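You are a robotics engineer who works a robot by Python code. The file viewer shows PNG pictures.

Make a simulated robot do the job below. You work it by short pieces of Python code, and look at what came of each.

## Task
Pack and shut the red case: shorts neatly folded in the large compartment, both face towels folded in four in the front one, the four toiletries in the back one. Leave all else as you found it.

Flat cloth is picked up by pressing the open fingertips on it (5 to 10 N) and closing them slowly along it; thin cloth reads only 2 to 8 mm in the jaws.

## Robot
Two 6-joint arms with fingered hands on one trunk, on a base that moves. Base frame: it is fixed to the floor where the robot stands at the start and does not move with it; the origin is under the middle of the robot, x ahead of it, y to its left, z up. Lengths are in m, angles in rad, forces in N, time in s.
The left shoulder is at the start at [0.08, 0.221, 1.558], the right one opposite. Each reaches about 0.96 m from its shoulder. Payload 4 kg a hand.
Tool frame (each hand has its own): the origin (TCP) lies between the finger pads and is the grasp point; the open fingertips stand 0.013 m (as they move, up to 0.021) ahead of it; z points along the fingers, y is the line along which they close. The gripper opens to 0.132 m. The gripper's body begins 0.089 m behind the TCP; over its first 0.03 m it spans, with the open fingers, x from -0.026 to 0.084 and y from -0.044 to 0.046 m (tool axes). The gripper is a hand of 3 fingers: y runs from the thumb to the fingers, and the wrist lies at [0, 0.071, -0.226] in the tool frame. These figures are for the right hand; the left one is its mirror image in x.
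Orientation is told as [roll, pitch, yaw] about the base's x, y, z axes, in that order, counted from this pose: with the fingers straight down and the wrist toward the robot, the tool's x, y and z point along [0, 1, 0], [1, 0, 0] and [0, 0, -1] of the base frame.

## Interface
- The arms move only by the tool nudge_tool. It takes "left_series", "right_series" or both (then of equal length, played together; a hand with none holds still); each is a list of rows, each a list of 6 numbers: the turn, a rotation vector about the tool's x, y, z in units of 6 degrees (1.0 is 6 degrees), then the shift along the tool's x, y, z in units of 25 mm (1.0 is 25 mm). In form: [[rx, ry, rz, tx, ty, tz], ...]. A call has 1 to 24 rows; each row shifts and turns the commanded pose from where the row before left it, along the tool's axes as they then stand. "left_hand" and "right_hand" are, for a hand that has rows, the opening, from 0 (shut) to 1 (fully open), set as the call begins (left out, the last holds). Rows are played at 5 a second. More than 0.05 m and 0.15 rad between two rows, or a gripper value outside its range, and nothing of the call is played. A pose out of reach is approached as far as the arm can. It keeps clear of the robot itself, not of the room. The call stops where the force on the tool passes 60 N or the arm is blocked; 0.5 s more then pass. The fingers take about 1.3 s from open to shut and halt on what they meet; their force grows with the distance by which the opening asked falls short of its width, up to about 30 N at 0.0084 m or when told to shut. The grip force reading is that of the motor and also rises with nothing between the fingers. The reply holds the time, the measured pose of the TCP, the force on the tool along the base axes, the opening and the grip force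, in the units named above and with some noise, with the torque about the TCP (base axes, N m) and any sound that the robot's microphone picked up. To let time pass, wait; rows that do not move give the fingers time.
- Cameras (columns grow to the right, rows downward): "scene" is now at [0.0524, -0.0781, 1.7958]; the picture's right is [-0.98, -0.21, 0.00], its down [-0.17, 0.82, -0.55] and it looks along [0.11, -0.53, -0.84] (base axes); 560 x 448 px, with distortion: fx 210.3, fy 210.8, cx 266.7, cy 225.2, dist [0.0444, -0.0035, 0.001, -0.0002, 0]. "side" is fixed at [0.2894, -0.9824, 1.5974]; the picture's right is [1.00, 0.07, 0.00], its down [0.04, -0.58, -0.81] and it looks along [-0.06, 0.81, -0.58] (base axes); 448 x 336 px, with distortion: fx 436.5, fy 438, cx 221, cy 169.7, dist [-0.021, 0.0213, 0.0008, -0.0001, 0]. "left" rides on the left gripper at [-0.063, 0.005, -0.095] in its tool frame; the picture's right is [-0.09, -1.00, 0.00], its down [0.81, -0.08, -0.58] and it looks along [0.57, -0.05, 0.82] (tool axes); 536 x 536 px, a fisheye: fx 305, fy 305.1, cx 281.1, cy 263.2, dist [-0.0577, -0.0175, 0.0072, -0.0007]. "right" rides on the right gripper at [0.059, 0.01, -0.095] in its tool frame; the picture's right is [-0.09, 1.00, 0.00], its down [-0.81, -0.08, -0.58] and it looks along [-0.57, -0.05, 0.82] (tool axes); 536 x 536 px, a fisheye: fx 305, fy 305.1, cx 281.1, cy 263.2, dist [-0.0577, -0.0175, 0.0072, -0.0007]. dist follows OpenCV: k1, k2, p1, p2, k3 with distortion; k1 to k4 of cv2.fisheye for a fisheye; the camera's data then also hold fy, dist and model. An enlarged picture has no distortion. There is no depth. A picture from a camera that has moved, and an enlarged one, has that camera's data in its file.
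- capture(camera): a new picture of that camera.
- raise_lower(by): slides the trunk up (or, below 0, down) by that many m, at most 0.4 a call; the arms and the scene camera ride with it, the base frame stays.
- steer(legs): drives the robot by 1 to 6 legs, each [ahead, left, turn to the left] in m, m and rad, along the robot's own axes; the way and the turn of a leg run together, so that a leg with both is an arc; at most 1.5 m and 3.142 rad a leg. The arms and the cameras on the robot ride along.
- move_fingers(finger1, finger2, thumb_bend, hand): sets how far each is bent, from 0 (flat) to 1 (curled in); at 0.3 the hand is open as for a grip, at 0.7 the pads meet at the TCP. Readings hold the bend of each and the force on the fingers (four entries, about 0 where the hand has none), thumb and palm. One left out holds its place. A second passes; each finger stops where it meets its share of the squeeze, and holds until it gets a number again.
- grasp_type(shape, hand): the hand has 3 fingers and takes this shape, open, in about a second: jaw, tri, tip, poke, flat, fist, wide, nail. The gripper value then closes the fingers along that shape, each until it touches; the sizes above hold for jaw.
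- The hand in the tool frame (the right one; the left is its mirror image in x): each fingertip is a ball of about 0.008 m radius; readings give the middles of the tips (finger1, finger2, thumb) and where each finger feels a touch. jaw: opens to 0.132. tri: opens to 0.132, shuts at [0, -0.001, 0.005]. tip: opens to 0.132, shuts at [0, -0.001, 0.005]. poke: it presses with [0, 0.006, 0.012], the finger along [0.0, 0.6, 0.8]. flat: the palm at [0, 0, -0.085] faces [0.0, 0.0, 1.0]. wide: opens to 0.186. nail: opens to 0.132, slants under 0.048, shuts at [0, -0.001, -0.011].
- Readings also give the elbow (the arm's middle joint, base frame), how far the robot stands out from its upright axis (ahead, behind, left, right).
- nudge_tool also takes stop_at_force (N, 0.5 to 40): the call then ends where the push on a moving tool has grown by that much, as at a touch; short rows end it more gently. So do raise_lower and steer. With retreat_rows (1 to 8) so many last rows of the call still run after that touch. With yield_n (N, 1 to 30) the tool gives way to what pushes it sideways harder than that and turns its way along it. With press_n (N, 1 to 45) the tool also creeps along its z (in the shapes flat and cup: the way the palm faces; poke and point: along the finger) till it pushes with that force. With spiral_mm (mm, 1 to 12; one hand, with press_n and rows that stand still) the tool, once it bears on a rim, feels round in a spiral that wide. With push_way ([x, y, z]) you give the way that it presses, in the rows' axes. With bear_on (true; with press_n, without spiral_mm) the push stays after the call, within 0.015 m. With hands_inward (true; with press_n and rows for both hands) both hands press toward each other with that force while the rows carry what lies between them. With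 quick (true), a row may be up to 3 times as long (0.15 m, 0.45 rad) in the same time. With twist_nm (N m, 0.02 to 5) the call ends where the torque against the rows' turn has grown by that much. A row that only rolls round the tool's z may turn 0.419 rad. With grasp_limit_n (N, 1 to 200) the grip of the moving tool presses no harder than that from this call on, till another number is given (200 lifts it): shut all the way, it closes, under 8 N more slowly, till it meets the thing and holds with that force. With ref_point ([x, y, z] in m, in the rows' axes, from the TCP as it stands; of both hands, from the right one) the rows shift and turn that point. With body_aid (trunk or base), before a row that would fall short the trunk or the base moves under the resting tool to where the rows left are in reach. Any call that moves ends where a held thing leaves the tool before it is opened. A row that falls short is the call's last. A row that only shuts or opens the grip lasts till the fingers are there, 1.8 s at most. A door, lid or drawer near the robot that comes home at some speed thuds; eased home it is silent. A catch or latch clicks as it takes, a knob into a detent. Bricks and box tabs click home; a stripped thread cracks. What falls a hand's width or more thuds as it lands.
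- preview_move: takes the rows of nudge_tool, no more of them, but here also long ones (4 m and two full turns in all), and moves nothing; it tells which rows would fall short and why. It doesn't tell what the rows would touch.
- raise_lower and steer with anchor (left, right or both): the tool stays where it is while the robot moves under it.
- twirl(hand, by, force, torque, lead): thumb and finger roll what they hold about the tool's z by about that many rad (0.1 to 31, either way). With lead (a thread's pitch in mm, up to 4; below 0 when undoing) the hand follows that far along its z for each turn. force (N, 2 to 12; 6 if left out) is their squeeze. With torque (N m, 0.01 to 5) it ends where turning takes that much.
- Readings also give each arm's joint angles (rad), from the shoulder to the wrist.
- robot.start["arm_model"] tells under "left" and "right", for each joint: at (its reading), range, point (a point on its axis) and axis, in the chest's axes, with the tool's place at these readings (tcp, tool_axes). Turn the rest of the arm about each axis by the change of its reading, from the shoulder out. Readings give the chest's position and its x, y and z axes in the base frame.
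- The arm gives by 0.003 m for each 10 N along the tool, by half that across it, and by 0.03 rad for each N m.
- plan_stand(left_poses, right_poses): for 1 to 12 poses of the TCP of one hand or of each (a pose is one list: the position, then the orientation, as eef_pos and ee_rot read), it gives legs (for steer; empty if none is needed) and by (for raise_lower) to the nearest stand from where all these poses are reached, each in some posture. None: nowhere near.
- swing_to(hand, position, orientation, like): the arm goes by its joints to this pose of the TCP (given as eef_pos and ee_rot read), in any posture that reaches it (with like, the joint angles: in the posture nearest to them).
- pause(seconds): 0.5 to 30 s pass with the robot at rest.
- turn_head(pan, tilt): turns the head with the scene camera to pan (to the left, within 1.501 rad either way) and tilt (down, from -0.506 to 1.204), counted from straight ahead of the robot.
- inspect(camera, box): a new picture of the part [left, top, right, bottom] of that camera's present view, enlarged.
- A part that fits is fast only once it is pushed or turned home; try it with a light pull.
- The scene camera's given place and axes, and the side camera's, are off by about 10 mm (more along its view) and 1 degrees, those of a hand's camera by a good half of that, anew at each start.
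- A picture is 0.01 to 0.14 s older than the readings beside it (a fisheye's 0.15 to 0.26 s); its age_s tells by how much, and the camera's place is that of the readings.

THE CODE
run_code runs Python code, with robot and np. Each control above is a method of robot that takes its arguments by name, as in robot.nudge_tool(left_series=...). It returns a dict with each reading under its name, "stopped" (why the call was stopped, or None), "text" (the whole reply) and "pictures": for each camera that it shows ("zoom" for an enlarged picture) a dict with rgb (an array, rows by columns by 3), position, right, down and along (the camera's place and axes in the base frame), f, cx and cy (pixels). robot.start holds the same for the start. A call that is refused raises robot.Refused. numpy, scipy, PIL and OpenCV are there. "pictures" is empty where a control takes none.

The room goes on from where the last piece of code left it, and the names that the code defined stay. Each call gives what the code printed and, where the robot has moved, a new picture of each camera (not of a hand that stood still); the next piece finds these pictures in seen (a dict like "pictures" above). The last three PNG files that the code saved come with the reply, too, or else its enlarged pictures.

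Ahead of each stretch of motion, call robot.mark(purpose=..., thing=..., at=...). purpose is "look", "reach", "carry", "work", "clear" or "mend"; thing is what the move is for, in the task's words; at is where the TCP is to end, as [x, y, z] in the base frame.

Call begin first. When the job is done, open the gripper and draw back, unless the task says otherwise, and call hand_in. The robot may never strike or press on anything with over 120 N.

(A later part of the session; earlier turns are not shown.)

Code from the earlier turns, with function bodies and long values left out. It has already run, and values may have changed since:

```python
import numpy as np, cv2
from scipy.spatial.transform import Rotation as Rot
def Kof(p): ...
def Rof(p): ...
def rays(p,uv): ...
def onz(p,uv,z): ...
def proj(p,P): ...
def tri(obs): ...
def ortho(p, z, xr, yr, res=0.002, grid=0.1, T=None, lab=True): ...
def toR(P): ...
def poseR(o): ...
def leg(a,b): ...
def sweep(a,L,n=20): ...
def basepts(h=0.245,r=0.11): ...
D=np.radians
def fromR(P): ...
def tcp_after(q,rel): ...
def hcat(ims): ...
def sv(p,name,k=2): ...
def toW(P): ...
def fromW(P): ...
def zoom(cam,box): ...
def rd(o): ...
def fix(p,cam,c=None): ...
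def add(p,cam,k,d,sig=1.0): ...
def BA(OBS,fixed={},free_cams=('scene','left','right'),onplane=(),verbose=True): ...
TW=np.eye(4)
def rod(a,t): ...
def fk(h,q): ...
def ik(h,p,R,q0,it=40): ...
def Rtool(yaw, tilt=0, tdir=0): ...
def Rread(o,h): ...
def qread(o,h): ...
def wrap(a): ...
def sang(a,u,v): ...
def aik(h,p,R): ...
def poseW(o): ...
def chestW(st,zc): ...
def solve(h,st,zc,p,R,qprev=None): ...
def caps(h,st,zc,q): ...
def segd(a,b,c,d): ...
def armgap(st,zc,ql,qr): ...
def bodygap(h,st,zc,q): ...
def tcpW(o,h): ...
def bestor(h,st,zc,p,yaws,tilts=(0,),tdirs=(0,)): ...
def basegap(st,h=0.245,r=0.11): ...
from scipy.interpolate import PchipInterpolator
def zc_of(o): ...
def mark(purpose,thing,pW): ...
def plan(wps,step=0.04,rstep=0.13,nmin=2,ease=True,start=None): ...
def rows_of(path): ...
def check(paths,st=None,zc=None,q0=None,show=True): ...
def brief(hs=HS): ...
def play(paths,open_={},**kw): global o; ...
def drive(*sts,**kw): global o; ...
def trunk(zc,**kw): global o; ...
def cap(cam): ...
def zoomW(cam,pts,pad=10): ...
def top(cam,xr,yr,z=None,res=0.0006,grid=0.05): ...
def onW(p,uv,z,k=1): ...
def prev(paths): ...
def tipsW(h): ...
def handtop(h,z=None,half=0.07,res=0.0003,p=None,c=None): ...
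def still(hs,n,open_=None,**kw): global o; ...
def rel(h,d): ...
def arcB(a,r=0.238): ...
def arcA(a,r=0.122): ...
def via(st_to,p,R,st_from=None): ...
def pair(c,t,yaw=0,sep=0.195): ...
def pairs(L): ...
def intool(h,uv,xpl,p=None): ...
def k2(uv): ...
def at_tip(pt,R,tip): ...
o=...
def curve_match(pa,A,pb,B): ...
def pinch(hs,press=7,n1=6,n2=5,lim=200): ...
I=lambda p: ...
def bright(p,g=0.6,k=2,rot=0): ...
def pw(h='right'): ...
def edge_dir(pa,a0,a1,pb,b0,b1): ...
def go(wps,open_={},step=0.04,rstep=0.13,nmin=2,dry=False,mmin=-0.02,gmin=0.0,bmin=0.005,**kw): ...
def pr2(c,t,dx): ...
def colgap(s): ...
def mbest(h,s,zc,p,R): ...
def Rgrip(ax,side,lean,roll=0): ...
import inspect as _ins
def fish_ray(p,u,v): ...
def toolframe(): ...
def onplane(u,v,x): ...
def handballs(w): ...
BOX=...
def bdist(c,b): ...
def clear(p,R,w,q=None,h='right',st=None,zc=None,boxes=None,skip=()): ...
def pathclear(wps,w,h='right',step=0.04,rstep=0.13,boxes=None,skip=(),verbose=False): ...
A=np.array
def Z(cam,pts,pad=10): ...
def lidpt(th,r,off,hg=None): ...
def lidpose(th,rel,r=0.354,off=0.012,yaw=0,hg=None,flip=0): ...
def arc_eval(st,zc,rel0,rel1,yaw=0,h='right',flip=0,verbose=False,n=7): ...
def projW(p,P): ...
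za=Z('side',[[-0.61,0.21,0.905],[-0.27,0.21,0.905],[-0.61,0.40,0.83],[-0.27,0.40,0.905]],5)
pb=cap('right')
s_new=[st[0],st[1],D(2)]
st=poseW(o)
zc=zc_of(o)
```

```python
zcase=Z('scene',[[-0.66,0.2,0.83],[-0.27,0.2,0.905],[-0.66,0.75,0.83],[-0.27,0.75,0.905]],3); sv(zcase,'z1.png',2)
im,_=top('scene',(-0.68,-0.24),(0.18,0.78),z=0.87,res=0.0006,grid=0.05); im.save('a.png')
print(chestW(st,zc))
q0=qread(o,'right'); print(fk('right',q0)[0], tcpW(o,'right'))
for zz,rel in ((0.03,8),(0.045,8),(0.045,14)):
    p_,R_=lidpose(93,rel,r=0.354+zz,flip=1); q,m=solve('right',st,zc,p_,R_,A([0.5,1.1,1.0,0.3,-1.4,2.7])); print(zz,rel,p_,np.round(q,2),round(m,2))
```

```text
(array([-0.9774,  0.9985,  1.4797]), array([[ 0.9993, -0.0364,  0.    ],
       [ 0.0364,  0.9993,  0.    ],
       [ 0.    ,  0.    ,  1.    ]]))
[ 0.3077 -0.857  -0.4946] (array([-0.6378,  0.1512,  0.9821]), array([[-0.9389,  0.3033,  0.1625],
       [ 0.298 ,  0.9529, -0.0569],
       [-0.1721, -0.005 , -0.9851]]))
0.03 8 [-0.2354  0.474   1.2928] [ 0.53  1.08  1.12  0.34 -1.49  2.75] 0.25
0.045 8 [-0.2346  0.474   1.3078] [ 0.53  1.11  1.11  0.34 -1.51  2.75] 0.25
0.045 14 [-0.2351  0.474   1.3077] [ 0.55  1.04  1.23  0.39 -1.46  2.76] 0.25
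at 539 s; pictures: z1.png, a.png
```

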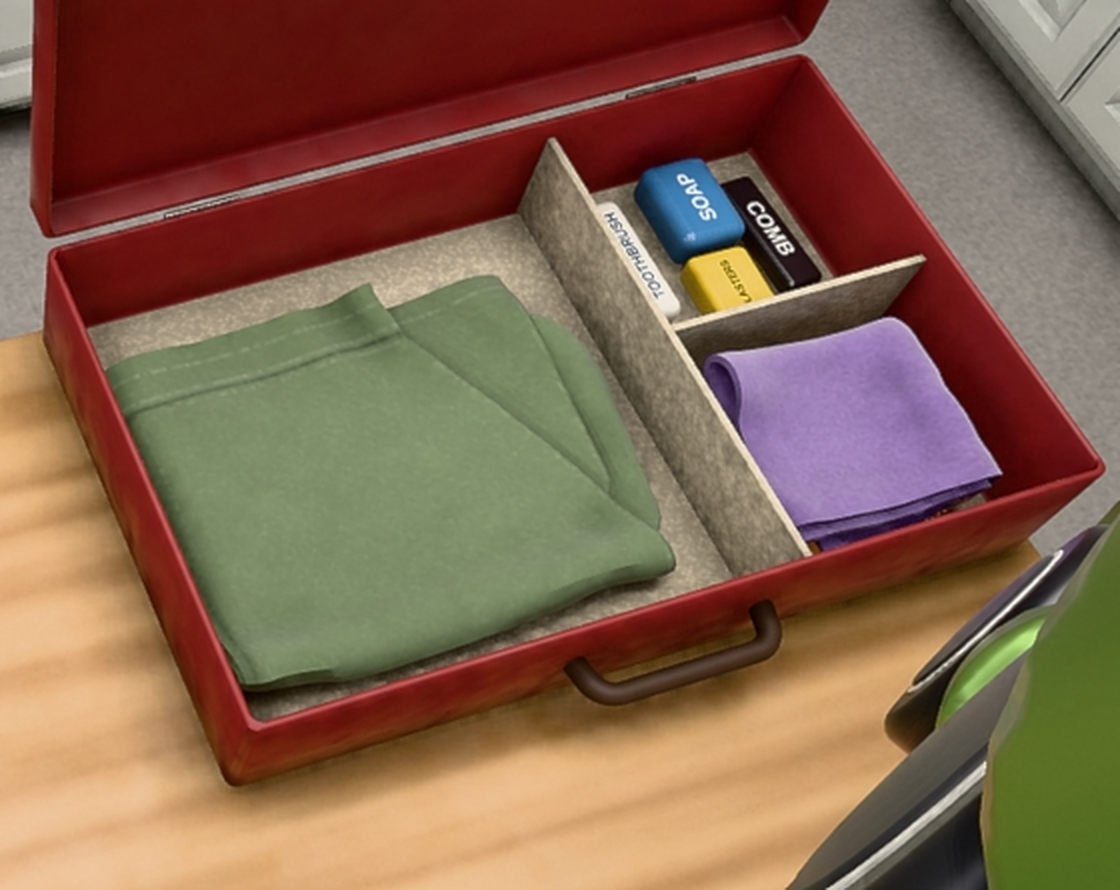

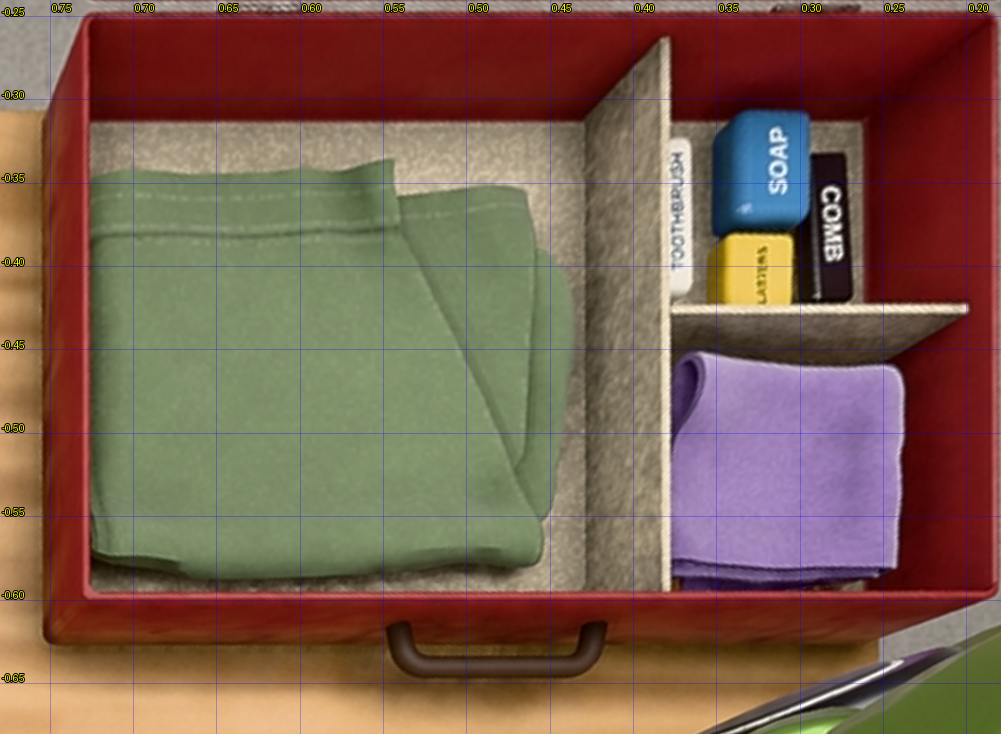

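```python
def fkW(h,q,st=None,zc=None):
    st=poseW(o) if st is None else st; zc=zc_of(o) if zc is None else zc
    c,Rc_=chestW(st,zc); p_,R_=fk(h,q)[:2]; return c+Rc_@p_,Rc_@R_
print(fkW('right',q0)[0],tcpW(o,'right')[0])
pB,RB=lidpose(93,9,r=0.354+0.040,flip=1)
qB,_=solve('right',st,zc,pB,RB,A([0.5,1.1,1.0,0.3,-1.4,2.7]))
RA=Rtool(180,20,0); qA,mA=solve('right',st,zc,A([-0.335,0.455,1.315]),RA,qB); print(qA,mA,qB)
qm=(q0+qA)/2; 
ts=A([0,0.8,1.0]); Q=PchipInterpolator(ts,np.array([q0,qA,qB]),axis=0)
def qpath(n):
    s=np.linspace(0,1,n+1); s=0.6*s+0.4*(s*s*(3-2*s)); return [Q(x) for x in s]
BOX2=dict(BOX); BOX2['lid']=([-0.275,0.214,0.905],[-0.22,0.74,1.246]); BOX2['tab']=([-0.243,0.44,1.24],[-0.229,0.51,1.268])
N=24; qs=qpath(N); p0_,R0_=tcpW(o,'right'); e0=p0_-fkW('right',q0)[0]
path=[(fkW('right',q)[0]+e0*(1-i/N),fkW('right',q)[1]) for i,q in enumerate(qs)]; path[0]=(p0_,R0_); path[-1]=(pB,RB)
for i,((p_,R_),q) in enumerate(zip(path,qs)):
    c=clear(p_,R_,0.044,q,boxes=BOX2); dp=np.linalg.norm(p_-path[i-1][0]) if i else 0; dr=Rot.from_matrix(path[i-1][1].T@R_).magnitude() if i else 0
    print(i,np.round(p_,3),round(dp,3),round(dr,2),round(solve('right',st,zc,p_,R_,q)[1],2),min(c.items(),key=lambda t:t[1]),round(bodygap('right',st,zc,q),3))
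```

```text
[-0.6386  0.1532  0.9851] [-0.6378  0.1512  0.9821]
[ 0.7016  0.8047  1.7046  0.563  -1.5748  2.7688] 0.2331301414087923 [ 0.5341  1.0881  1.1358  0.3508 -1.4943  2.752 ]
0 [-0.638  0.151  0.982] 0 0 0.26 ('wallR', np.float64(0.0739)) 0.155
1 [-0.589  0.146  1.015] 0.059 0.36 0.31 ('wallR', np.float64(0.1019)) 0.154
2 [-0.543  0.138  1.061] 0.065 0.39 0.37 ('wallR', np.float64(0.1528)) 0.154
3 [-0.507  0.129  1.115] 0.066 0.41 0.43 ('wallR', np.float64(0.1851)) 0.153
4 [-0.485  0.119  1.17 ] 0.06 0.42 0.49 ('lid', np.float64(0.1938)) 0.153
5 [-0.476  0.113  1.217] 0.049 0.42 0.55 ('lid', np.float64(0.1946)) 0.153
6 [-0.476  0.112  1.251] 0.034 0.41 0.62 ('lid', np.float64(0.1916)) 0.152
7 [-0.479  0.118  1.269] 0.019 0.4 0.65 ('lid', np.float64(0.169)) 0.152
8 [-0.48   0.133  1.274] 0.016 0.38 0.61 ('lid', np.float64(0.166)) 0.152
9 [-0.475  0.158  1.271] 0.025 0.35 0.57 ('lid', np.float64(0.156)) 0.152
10 [-0.465  0.191  1.264] 0.035 0.32 0.54 ('lid', np.float64(0.1389)) 0.151
11 [-0.451  0.229  1.259] 0.041 0.29 0.52 ('lid', np.float64(0.1232)) 0.151
12 [-0.434  0.269  1.258] 0.044 0.25 0.49 ('lid', np.float64(0.1097)) 0.152
13 [-0.416  0.309  1.261] 0.044 0.21 0.47 ('lid', np.float64(0.0989)) 0.152
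14 [-0.399  0.346  1.268] 0.041 0.17 0.46 ('lid', np.float64(0.0878)) 0.152
15 [-0.382  0.379  1.277] 0.038 0.13 0.44 ('lid', np.float64(0.0763)) 0.152
16 [-0.366  0.407  1.288] 0.034 0.09 0.33 ('lid', np.float64(0.0687)) 0.152
17 [-0.352  0.431  1.299] 0.03 0.05 0.27 ('lid', np.float64(0.0666)) 0.153
18 [-0.338  0.45   1.311] 0.026 0.03 0.24 ('lid', np.float64(0.0699)) 0.153
19 [-0.324  0.463  1.32 ] 0.022 0.03 0.23 ('tab', np.float64(0.0689)) 0.155
20 [-0.304  0.468  1.322] 0.021 0.03 0.23 ('tab', np.float64(0.0578)) 0.159
21 [-0.282  0.469  1.318] 0.022 0.05 0.24 ('tab', np.float64(0.046)) 0.163
22 [-0.262  0.47   1.313] 0.02 0.06 0.24 ('tab', np.float64(0.038)) 0.167
23 [-0.247  0.471  1.307] 0.017 0.06 0.24 ('tab', np.float64(0.0328)) 0.171
24 [-0.235  0.474  1.303] 0.013 0.05 0.25 ('tab', np.float64(0.0261)) 0.173
at 539 s; pictures: none, as the robot has not moved
```

```python
def ease(s,a=0.2):
    s=float(np.clip(s,0,1)); v=1/(1-a)
    return v*s*s/(2*a) if s<a else (1-v*(1-s)**2/(2*a) if s>1-a else v*(s-a/2))
N=24; qs=[q0+(qA-q0)*ease(i/N/0.88,0.18)+(qB-qA)*ease((i/N-0.66)/0.34,0.4) for i in range(N+1)]
path=[(fkW('right',q)[0]+e0*(1-i/N),fkW('right',q)[1]) for i,q in enumerate(qs)]; path[0]=(p0_,R0_); path[-1]=(pB,RB)
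mn=9
for i,((p_,R_),q) in enumerate(zip(path,qs)):
    c=clear(p_,R_,0.044,q,boxes=BOX2); dp=np.linalg.norm(p_-path[i-1][0]) if i else 0; dr=Rot.from_matrix(path[i-1][1].T@R_).magnitude() if i else 0
    k_=min(c.items(),key=lambda t:t[1]); mn=min(mn,k_[1]); print(i,np.round(p_,3),round(dp,3),round(dr,2),k_)
rows=rows_of(path); print(len(rows))
pv=robot.preview_move(right_series=[[float(x) for x in r] for r in rows]); print(pv['text'][:600])
```

```text
0 [-0.638  0.151  0.982] 0 0 ('wallR', np.float64(0.0739))
1 [-0.63   0.151  0.985] 0.008 0.05 ('wallR', np.float64(0.0741))
2 [-0.609  0.15   0.996] 0.024 0.12 ('wallR', np.float64(0.0817))
3 [-0.574  0.148  1.017] 0.04 0.21 ('wallR', np.float64(0.1027))
4 [-0.53   0.144  1.05 ] 0.055 0.29 ('wallR', np.float64(0.1388))
5 [-0.49   0.139  1.09 ] 0.057 0.31 ('wallR', np.float64(0.1738))
6 [-0.458  0.134  1.131] 0.052 0.31 ('lid', np.float64(0.1623))
7 [-0.435  0.131  1.171] 0.046 0.3 ('lid', np.float64(0.1437))
8 [-0.42   0.129  1.207] 0.039 0.3 ('lid', np.float64(0.1351))
9 [-0.411  0.13   1.237] 0.031 0.3 ('lid', np.float64(0.1348))
10 [-0.405  0.135  1.26 ] 0.024 0.29 ('lid', np.float64(0.1161))
11 [-0.402  0.144  1.276] 0.018 0.29 ('lid', np.float64(0.0992))
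12 [-0.399  0.159  1.284] 0.017 0.29 ('lid', np.float64(0.1002))
13 [-0.394  0.181  1.287] 0.022 0.28 ('lid', np.float64(0.0847))
14 [-0.388  0.209  1.287] 0.029 0.28 ('lid', np.float64(0.0738))
15 [-0.378  0.244  1.286] 0.036 0.28 ('lid', np.float64(0.0685))
16 [-0.368  0.286  1.286] 0.043 0.27 ('lid', np.float64(0.0648))
17 [-0.351  0.334  1.288] 0.05 0.27 ('lid', np.float64(0.0546))
18 [-0.329  0.383  1.293] 0.054 0.25 ('lid', np.float64(0.0471))
19 [-0.304  0.421  1.3  ] 0.047 0.19 ('tab', np.float64(0.0411))
20 [-0.279  0.448  1.304] 0.037 0.12 ('tab', np.float64(0.0304))
21 [-0.258  0.463  1.305] 0.025 0.06 ('tab', np.float64(0.0296))
22 [-0.245  0.469  1.304] 0.015 0.04 ('tab', np.float64(0.0299))
23 [-0.237  0.473  1.303] 0.008 0.02 ('tab', np.float64(0.0275))
24 [-0.235  0.474  1.303] 0.003 0.01 ('tab', np.float64(0.0261))
24
every row is in reach
right fingertips at the last pose, as now bent (base frame): [[0.085, -0.526, 1.294], [0.078, -0.549, 1.294], [0.023, -0.516, 1.303]]
at 539 s; pictures: scene, side
```

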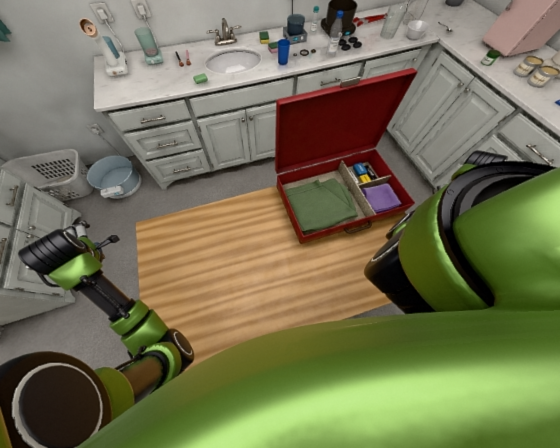

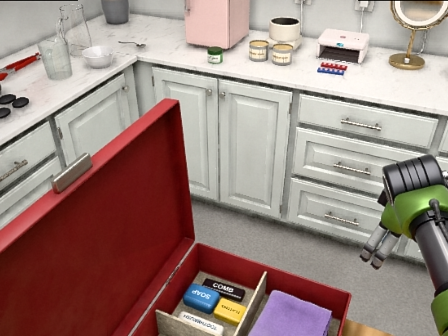

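```python
path2=[(p_+A([0,0,0.02*np.sin(np.pi*np.clip((i-11)/13,0,1))**2]),R_) for i,(p_,R_) in enumerate(path)]
rows=[[float(x) for x in r] for r in rows_of(path2)]
o=robot.nudge_tool(right_series=rows,right_hand=0.044/0.132,quick=True)
brief(('right',)); print(o['stopped'],qread(o,'right'),tipsW('right'))
pb=cap('right'); sv(pb,'r.png',1.6)
tabp=[[-0.29,0.42,1.22],[-0.19,0.42,1.34],[-0.29,0.535,1.22],[-0.19,0.535,1.34]]
zs_=Z('side',tabp,6); sv(zs_,'z2.png',2)
```

```text
right [-0.2356  0.4751  1.3031] yaw 180 z [ 0.1  -0.   -0.99] F [-6.  -5.1 -0.1] w 0.0434 g 0.1
None [ 0.536  1.08   1.171  0.351 -1.515  2.761] [[-0.2647  0.463   1.2943]
 [-0.265   0.4866  1.295 ]
 [-0.2046  0.4751  1.3032]]
at 545 s; pictures: scene, right, side, r.png, z2.png
```

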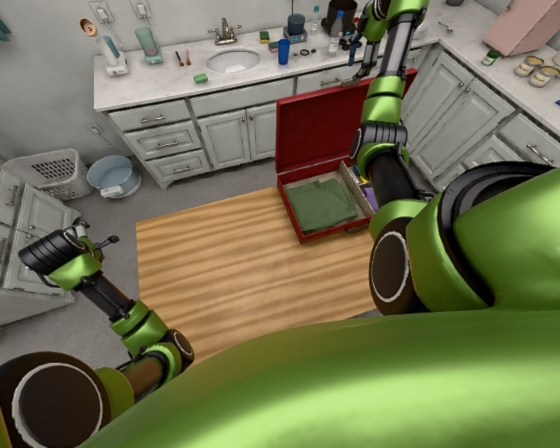

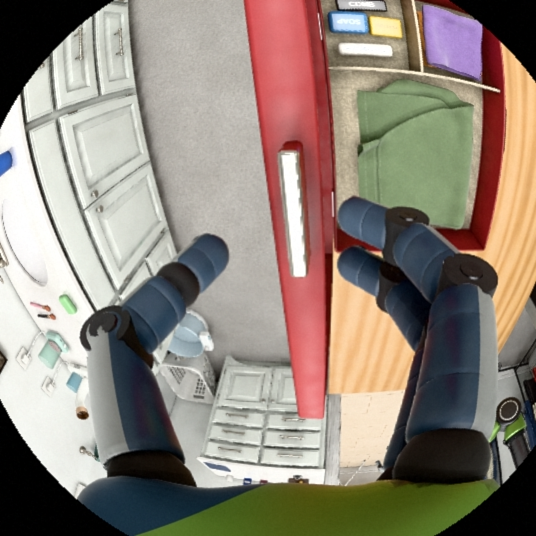

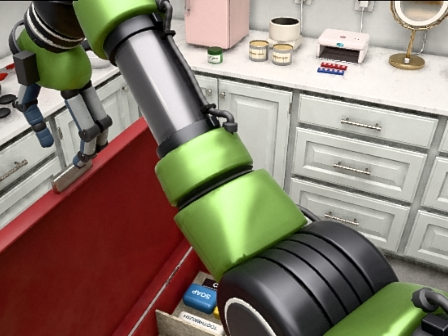

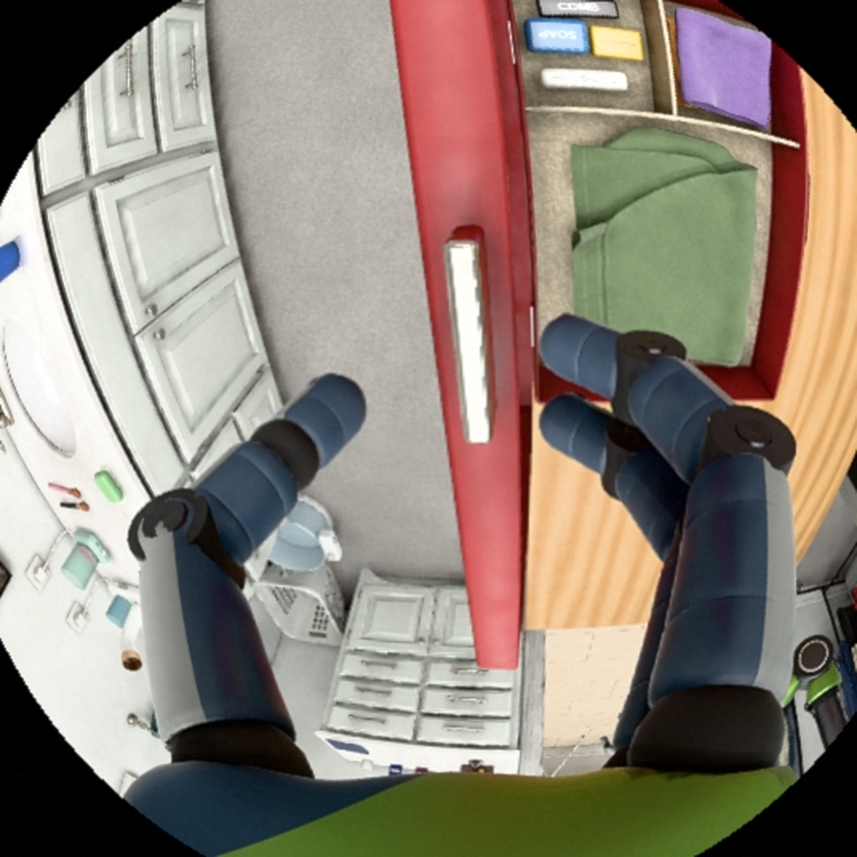

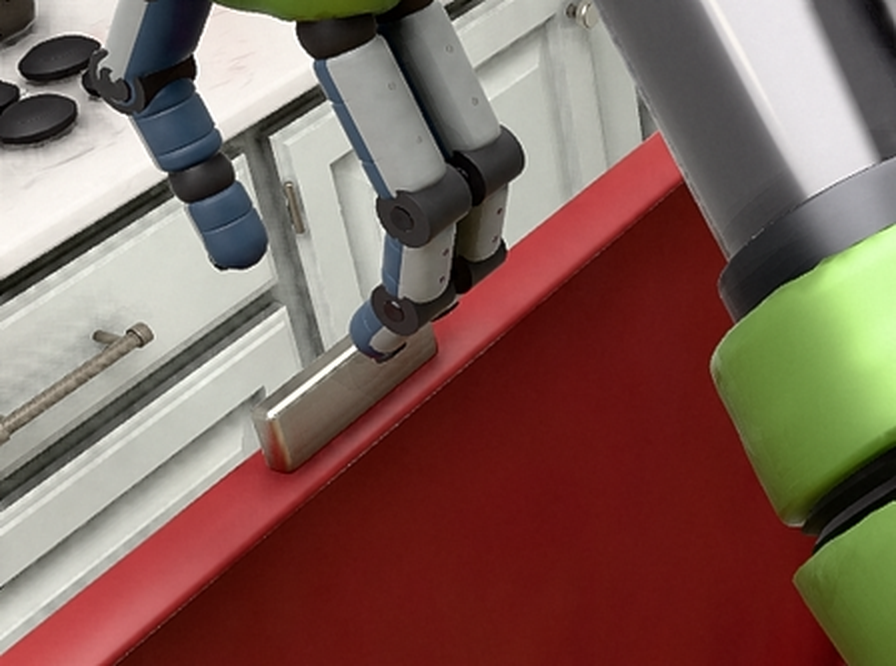

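```python
ims=[handtop('right',z=z,half=0.05,res=0.00022,p=pb,c=A([-0.24,0.475,1.25])) for z in (1.266,1.245)]
ims.append(ortho(pb,0.905,(-0.33,-0.2),(0.25,0.72),0.001,0.02,T=TW).rotate(90,expand=True))
hcat(ims).save('a.png')
# tab's top corners: hand camera with the side zoom
for n,a,b in [('top inner y+',(490/1.6,440/1.6),(268/2,413/2)),('top outer y+',(468/1.6,441/1.6),(253/2,408/2))]:
    r=tri([(pb,a),(zs_,b)]); print(n,toW(r[0]),r[1])
for n,a,b in [('top inner y-',(476/1.6,243/1.6),(386,179))]:
    pass
hz=Z('side',[[-0.30,0.19,0.87],[-0.23,0.19,0.95],[-0.30,0.36,0.87],[-0.23,0.36,0.95]],6)
print(onW(zcase,(661/2,88/2),0.905), onW(zcase,(202/2,208/2),0.905))
```

```text
top inner y+ [[-0.2424  0.5093  1.2691]] [0.001199940606136753, 0.0011999406061367018]
top outer y+ [[-0.2356  0.5091  1.269 ]] [0.0019512842000637609, 0.001951284200063841]
[[-0.2726  0.319   0.905 ]] [[-0.2734  0.6374  0.905 ]]
at 545 s; pictures: a.png
```

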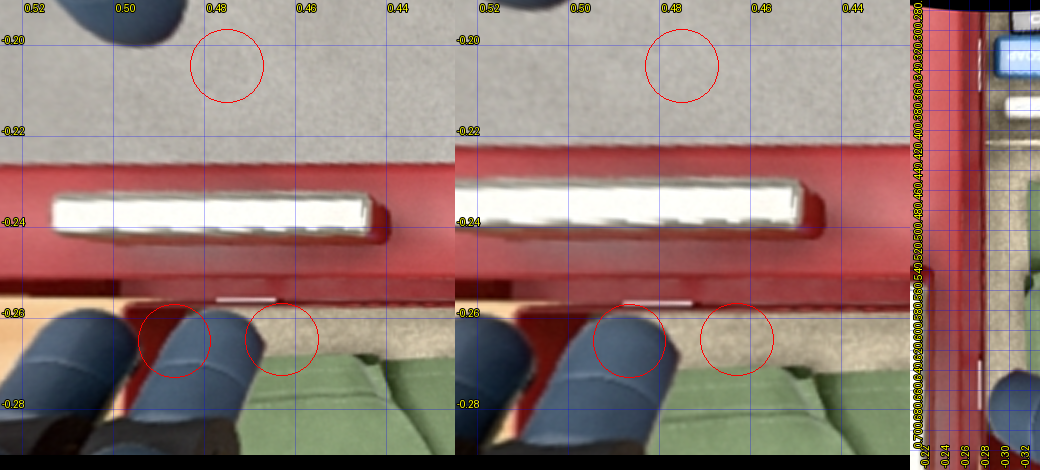

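```python
HG=A([-0.271,0.906]); YT=0.477; TH0=93.3; RG=0.3545; OFF=0.0137
pg,Rg=lidpose(TH0,4,r=RG,off=OFF,flip=1); print(pg)
print(arc_eval(poseW(o),zc_of(o),4,-17,0,'right',1,True,10))
go({'right':[(pg,Rg)]},{'right':0.030},step=0.012)
print(tipsW('right'),o['right_finger forces'])
pb=cap('right'); sv(pb,'r.png',1.6); sv(Z('side',tabp,6),'z2.png',2)
```

```text
[-0.237   0.477   1.2641]
93 0.26 [ 0.52  1.07  1.08  0.31 -1.49  2.74] 0.171 1.27
83 0.24 [ 0.6   0.84  1.52  0.41 -1.59  2.76] 0.152 1.2
72 0.25 [ 0.7   0.64  1.83  0.54 -1.59  2.75] 0.132 1.14
62 0.31 [ 0.82  0.43  2.05  0.69 -1.51  2.69] 0.113 1.09
52 0.4 [ 0.96  0.22  2.17  0.89 -1.39  2.55] 0.092 1.06
41 0.39 [ 1.12  0.02  2.18  1.14 -1.29  2.3 ] 0.071 1.04
31 0.49 [ 1.27 -0.13  2.08  1.42 -1.27  1.98] 0.053 1.04
21 0.47 [ 1.4  -0.19  1.88  1.67 -1.35  1.67] 0.045 1.03
10 0.38 [ 1.49 -0.17  1.59  1.85 -1.49  1.39] 0.048 0.96
0 0.34 [ 1.52 -0.06  1.17  1.97 -1.67  1.11] 0.062 0.87
(0.24, 1, 0.045, 0.87, 0.44)
rows 5 {'right': (np.float64(0.25), 0, np.float64(0.26))} armgap 0.318@4 body 0.172 jump 0.04 lowest link 1.28
right [-0.2366  0.4773  1.2641] yaw 180 z [ 0.01  0.   -1.  ] F [-6.  -5.6 -0.1] w 0.0299 g 0.0
[[-0.2595  0.4648  1.2582]
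 [-0.2584  0.4894  1.2589]
 [-0.2123  0.4769  1.2606]] [0.0, 0.0, 0.0, 0.0, 0.1, 0.0]
at 547 s; pictures: scene, right, side, r.png, z2.png
```

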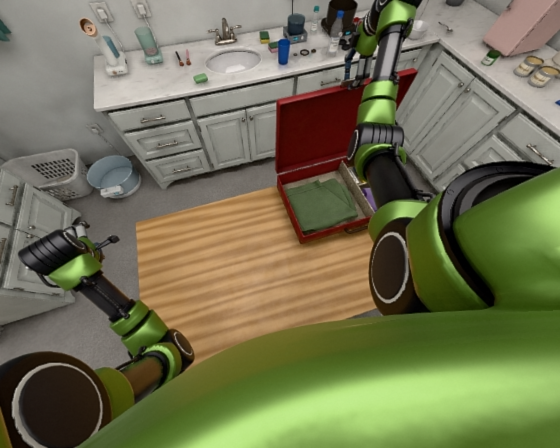

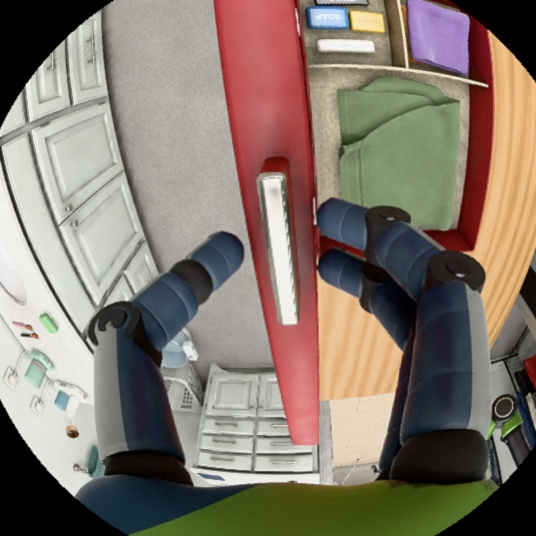

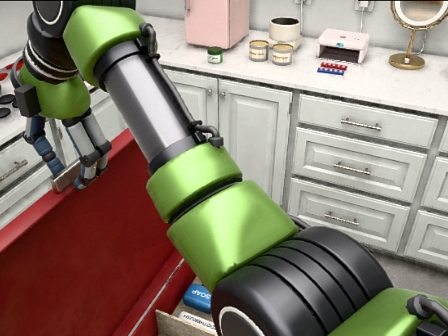

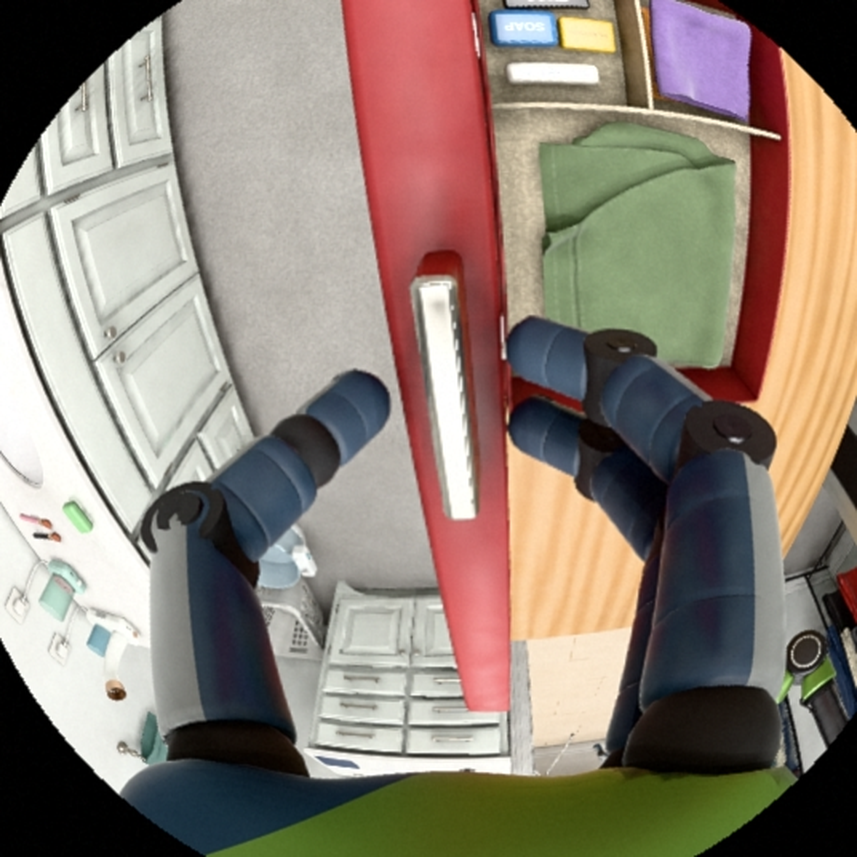

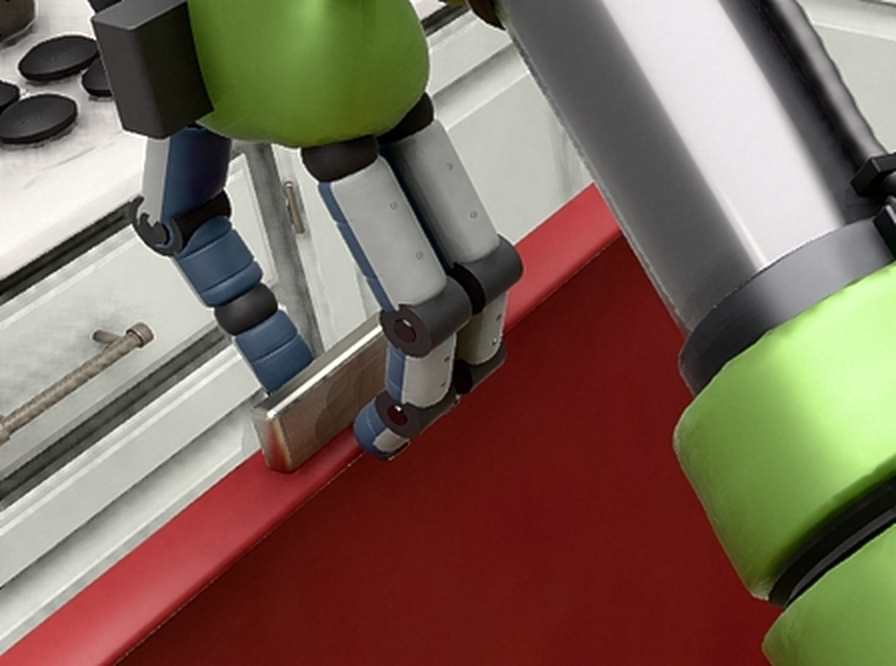

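```python
ims=[handtop('right',z=z,half=0.05,res=0.00022,p=pb,c=A([-0.24,0.475,1.25])) for z in (1.266,1.259,1.245)]
hcat(ims).save('a.png')
```

```text
at 547 s; pictures: a.png
```

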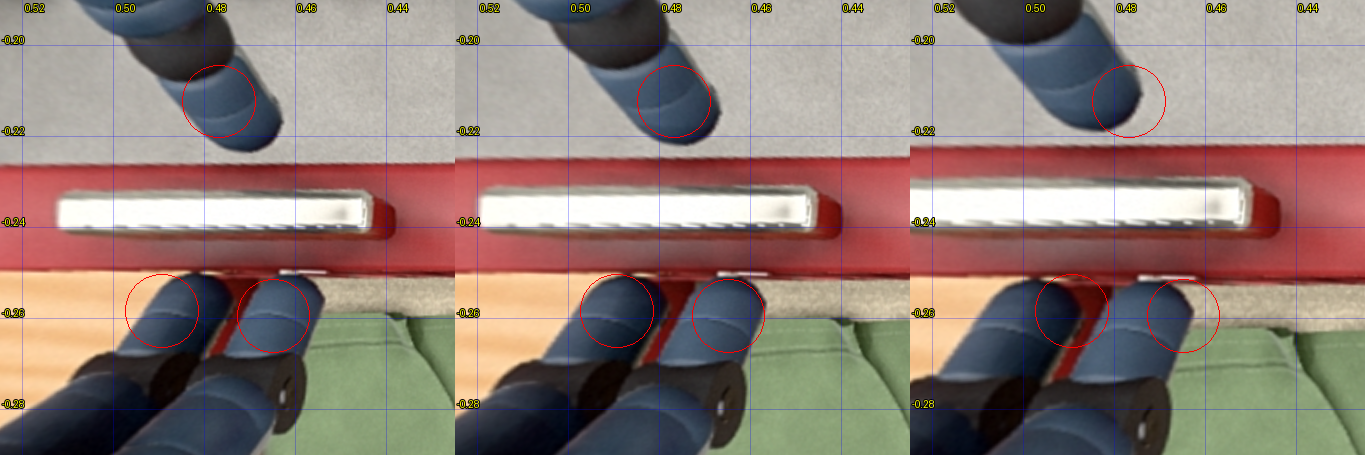

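```python
RG=0.3533
pg,Rg=lidpose(TH0,4,r=RG,off=OFF,flip=1)
go({'right':[(pg,Rg)]},{'right':0.0},step=0.002,nmin=3,grasp_limit_n=10)
if o['right_gripper_force']<6: still(['right'],2,0.0,grasp_limit_n=10)
brief(('right',)); print(o['right_finger forces'],tipsW('right'))
F0=np.array(o['right_force'])
def arcpath(th0,th1,n,hg=None):
    P=[tcpW(o,'right')]
    for i in range(1,n+1):
        th=th0+(th1-th0)*ease(i/n,0.25); rel=-17+21*th/TH0; P.append(lidpose(th,rel,r=RG,off=OFF,flip=1,hg=hg))
    return P
if 0.005<o['right_width']<0.012 and min(o['right_finger forces'][:2])>1.5:
    mark('work','red case lid',[float(x) for x in lidpose(0,-17,r=RG,off=OFF,flip=1)[0]])
    P=arcpath(TH0,62,12); check({'right':P}); play({'right':P},{}); brief(('right',)); print(o['right_finger forces'],o['right_wrist_torque'])
    pb=cap('right'); sv(pb,'r.png',1.6)
```

```text
rows 3 {'right': (np.float64(0.26), 0, np.float64(0.26))} armgap 0.318@0 body 0.171 jump 0.03 lowest link 1.28
right [-0.2389  0.477   1.2652] yaw 180 z [ 0.01  0.   -1.  ] F [-9.6 -4.5  4.4] w 0.0112 g 10.2
right [-0.2389  0.477   1.2652] yaw 180 z [ 0.01  0.   -1.  ] F [-9.6 -4.5  4.4] w 0.0112 g 10.2
[5.1, 7.8, 0.1, 0.1, 6.4, 0.0] [[-0.2512  0.4654  1.26  ]
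 [-0.2497  0.4893  1.2592]
 [-0.2236  0.4772  1.2631]]
rows 12 {'right': (np.float64(0.24), 4, np.float64(0.31))} armgap 0.318@0 body 0.113 jump 0.14 lowest link 1.10
right [-0.4261  0.4767  1.2289] yaw -180 z [ 0.43 -0.   -0.9 ] F [-6.8 -3.8  2.8] w 0.0114 g 10.2
[3.7, 4.8, 0.0, 0.1, 15.4, 0.0] [-0.19, 1.01, 0.35]
at 551 s; pictures: scene, right, side, r.png
```

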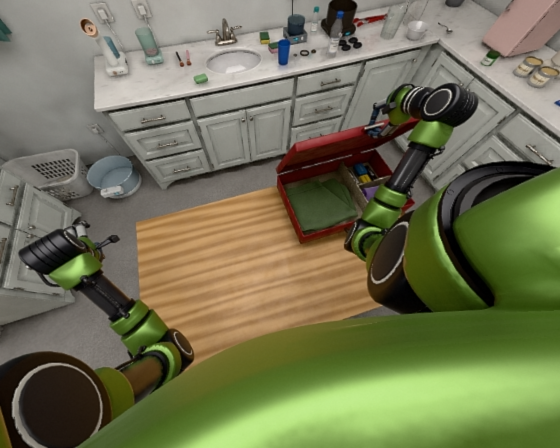

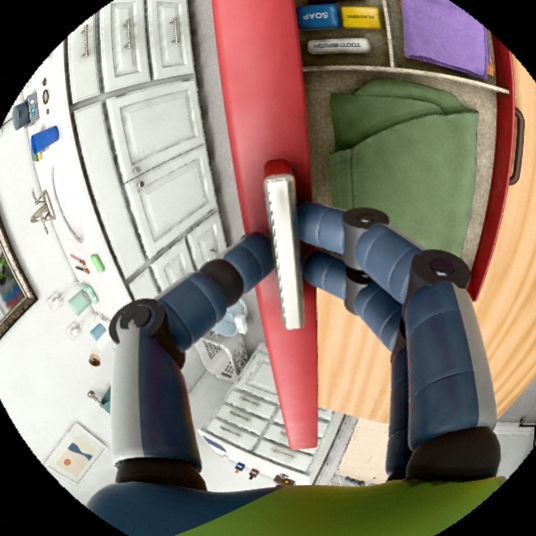

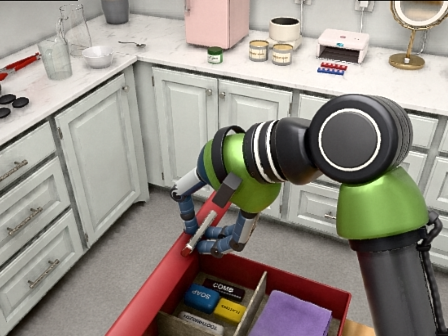

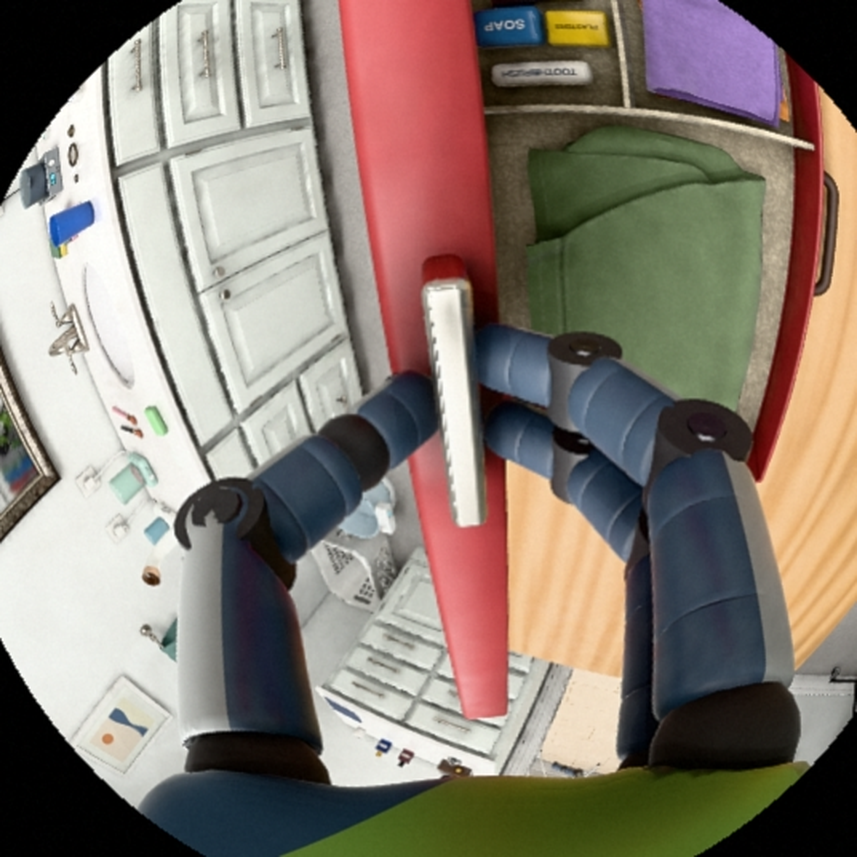

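```python
print([l for l in o['text'].split('\n') if l.startswith('right')])
im,_=top('scene',(-0.68,-0.5),(0.4,0.78),z=0.87,res=0.0006,grid=0.05); im.save('a.png')
pt,Rt=tcpW(o,'right')
for t in tipsW('right'):
    v=t[[0,2]]-HG; print(np.round(np.linalg.norm(v),4),np.round(np.degrees(np.arctan2(v[1],-v[0])),1))
sv(Z('side',[pt+A([-0.06,-0.05,-0.05]),pt+A([0.06,0.05,0.06])],25),'z2.png',2)
```

```text
['right_eef_pos: [0.2315, -0.596, 1.2289]', 'right_ee_rot: [0.007, 0.442, -0.354]', 'right_force: [7.7, 1.2, 2.8]', 'right_wrist_torque: [-0.19, 1.01, 0.35]', 'right_width: 0.0114', 'right_gripper_force: 10.2', 'right_shape: jaw', 'right_bend: [0.69, 0.67, 0.66]', 'right_finger forces: [3.7, 4.8, 0.0, 0.1, 15.4, 0.0]', 'right_fingertips: [[0.0124, 0.0102, 0.0043], [-0.0123, 0.0109, 0.0059], [0.0006, -0.013, 0.0018]]', 'right_touch: [[0.0113, 0.004, 0.0045], [-0.0114, 0.0112, 0.015], [-0.0046, -0.0108, 0.0086]]', 'right_joint angles: [0.819, 0.435, 0.0, 2.049, 0.696, -1.504, 2.69]', 'right_elbow: [0.483, -0.871, 1.156]', "right joints allow a turn about the tool's z of: [0.349, -1.047]"]
0.3542 62.7
0.3525 62.6
0.3566 66.4
at 551 s; pictures: a.png, z2.png
```

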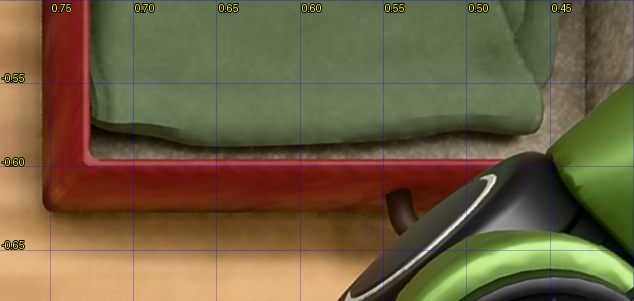

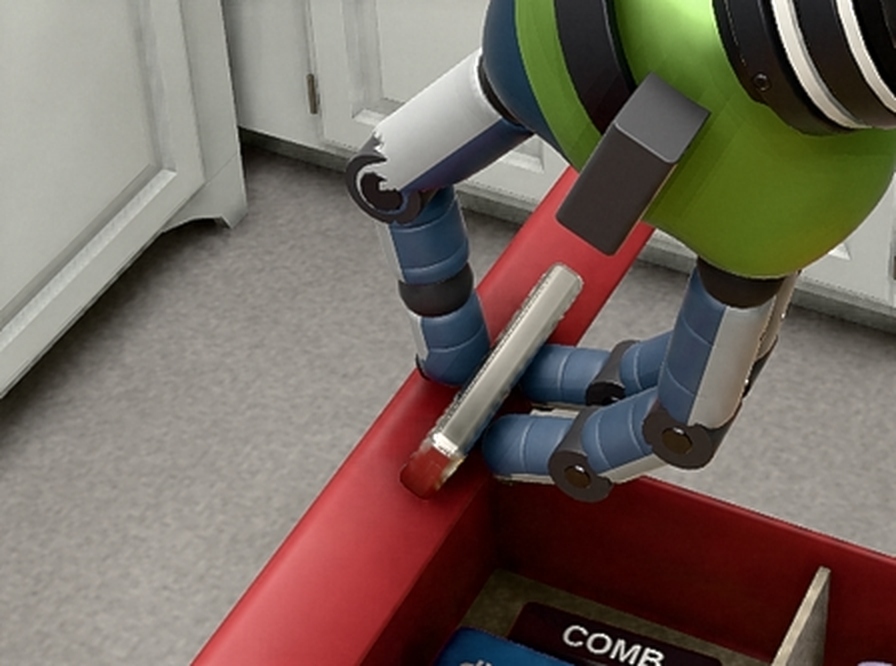

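```python
def rg_of(th): return float(np.interp(th,[0,18,45,62],[0.3570,0.3565,0.3552,0.3540]))
def arcpath(th0,th1,n,hg=None):
    P=[tcpW(o,'right')]
    for i in range(1,n+1):
        th=th0+(th1-th0)*ease(i/n,0.22); rel=-17+21*th/TH0; P.append(lidpose(th,rel,r=rg_of(th),off=OFF,flip=1,hg=hg))
    return P
P=arcpath(62,18,16); c=check({'right':P})
if c['m']>0.1 and c['body']>0.02:
    play({'right':P},{}); brief(('right',)); print([l for l in o['text'].split('\n') if l.startswith('right_f') or l.startswith('right_t') or 'sound' in l.lower()])
    pb=cap('right'); sv(pb,'r.png',1.6)
```

```text
rows 16 {'right': (np.float64(0.31), 0, np.float64(0.43))} armgap 0.302@15 body 0.045 jump 0.11 lowest link 1.02
right [-0.6081  0.4765  1.0283] yaw 180 z [ 0.86 -0.   -0.52] F [ 0.9 -3.9 -3.1] w 0.0094 g 9.7
['right_force: [0.5, 4.0, -3.1]', 'right_finger forces: [4.2, 3.1, 0.1, 0.1, 5.3, 0.1]', 'right_fingertips: [[0.0115, 0.0103, 0.0056], [-0.0114, 0.0103, 0.0061], [0.0003, -0.0127, 0.0039]]', 'right_touch: [[0.0107, 0.0039, 0.0023], [-0.0127, 0.005, 0.004], [-0.0008, -0.0056, 0.0035]]']
at 555 s; pictures: scene, right, side, r.png
```

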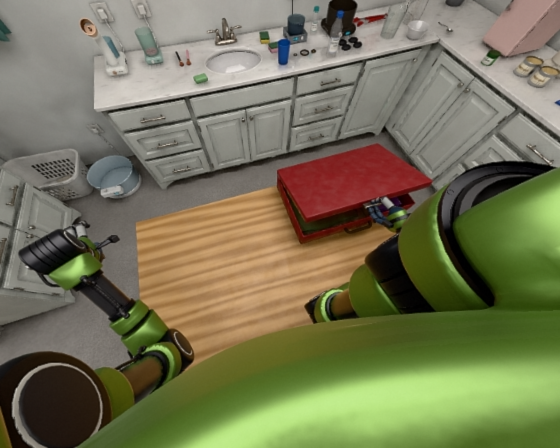

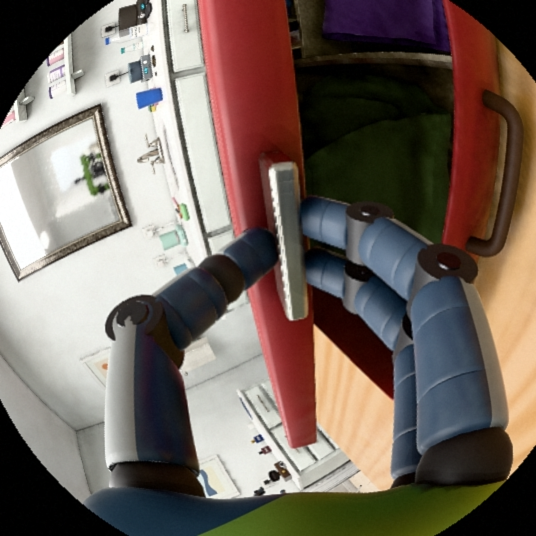

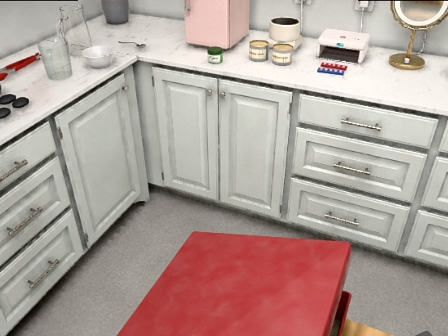

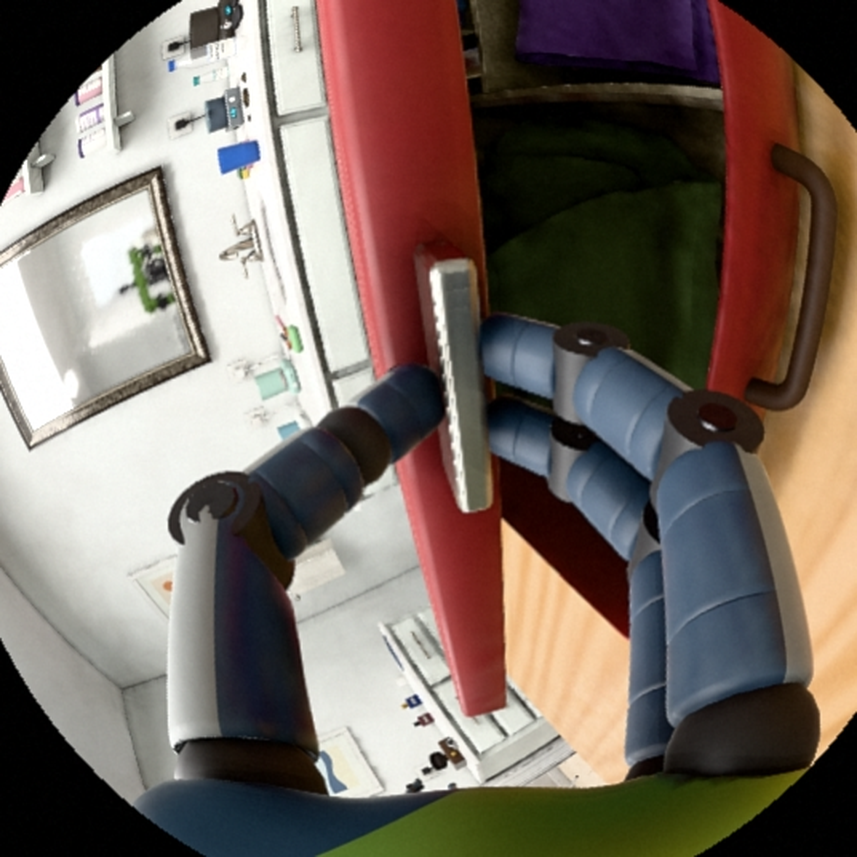

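```python
P=arcpath(18,2.5,8); c=check({'right':P}); print(clear(*P[-1],0.01,solve('right',poseW(o),zc_of(o),*P[-1],qread(o,'right'))[0],skip=('lid',)))
play({'right':P},{}); brief(('right',)); print(o['right_finger forces'],o['stopped'])
if o['stopped'] is None:
    P=[tcpW(o,'right')]+[lidpose(th,-17+21*th/TH0,r=rg_of(th),off=OFF,flip=1) for th in np.linspace(2.0,-1.5,8)]
    play({'right':P},{},stop_at_force=6); brief(('right',)); print(o['stopped'])
print([l for l in o['text'].split('\n') if l.startswith('right_f') or l.startswith('right_t') or not (l.startswith('right') or l.startswith('left'))])
pb=cap('right'); sv(pb,'r.png',1.6)
```

```text
rows 8 {'right': (np.float64(0.34), 7, np.float64(0.34))} armgap 0.302@0 body 0.045 jump 0.09 lowest link 0.89
{'wallR': np.float64(0.2145), 'wallB': np.float64(0.3394), 'wallL': np.float64(0.239), 'wallF': np.float64(0.0198), 'divY': np.float64(0.0707), 'divX': np.float64(0.201), 'floor': np.float64(0.0894), 'table': np.float64(0.0712)}
right [-0.6316  0.4769  0.9375] yaw 180 z [ 0.95 -0.   -0.32] F [ 2.1 -3.9 -3.5] w 0.0093 g 9.6
[4.5, 3.2, 0.1, 0.0, 5.3, 0.0] None
STOPPED: stopped in row 8 (right hand): the force on the tool changed by as much as was asked; the commanded pose now lies on the row's line, as far along as the tool got
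right [-0.6353  0.4766  0.9214] yaw -179 z [ 0.96 -0.01 -0.28] F [0.3 1.4 3.2] w 0.0086 g 10.3
stopped in row 8 (right hand): the force on the tool changed by as much as was asked; the commanded pose now lies on the row's line, as far along as the tool got
['t: 559.1', 'right_force: [-0.8, -1.2, 3.2]', 'right_finger forces: [4.6, 1.8, 0.1, 0.1, 8.9, 0.0]', 'right_fingertips: [[0.0121, 0.0086, 0.0041], [-0.0119, 0.0088, 0.005], [0.0001, -0.015, 0.0048]]', 'right_touch: [[0.0119, 0.0018, 0.0048], [-0.0114, 0.002, 0.0051], [-0.0004, -0.009, 0.0052]]', 'trunk travel left (down, up): [-0.733, 0.107]', 'robot x, y, heading: [0.5675, -1.2814, 2.819]', 'stands out: [0.57, 0.29, 0.44, 0.62]', 'chest position: [0.5678, -1.2802, 1.4797]', 'chest axes: [[-0.9487, 0.3161, -0.0009], [-0.3161, -0.9487, -0.0003], [-0.001, 0.0001, 1.0]]', 'head pan, tilt: [-0.349, 1.119]', "stopped in row 8 (right hand): the force on the tool changed by as much as was asked; the commanded pose now lies on the row's line, as far along as the tool got"]
at 559 s; pictures: scene, right, side, r.png
```

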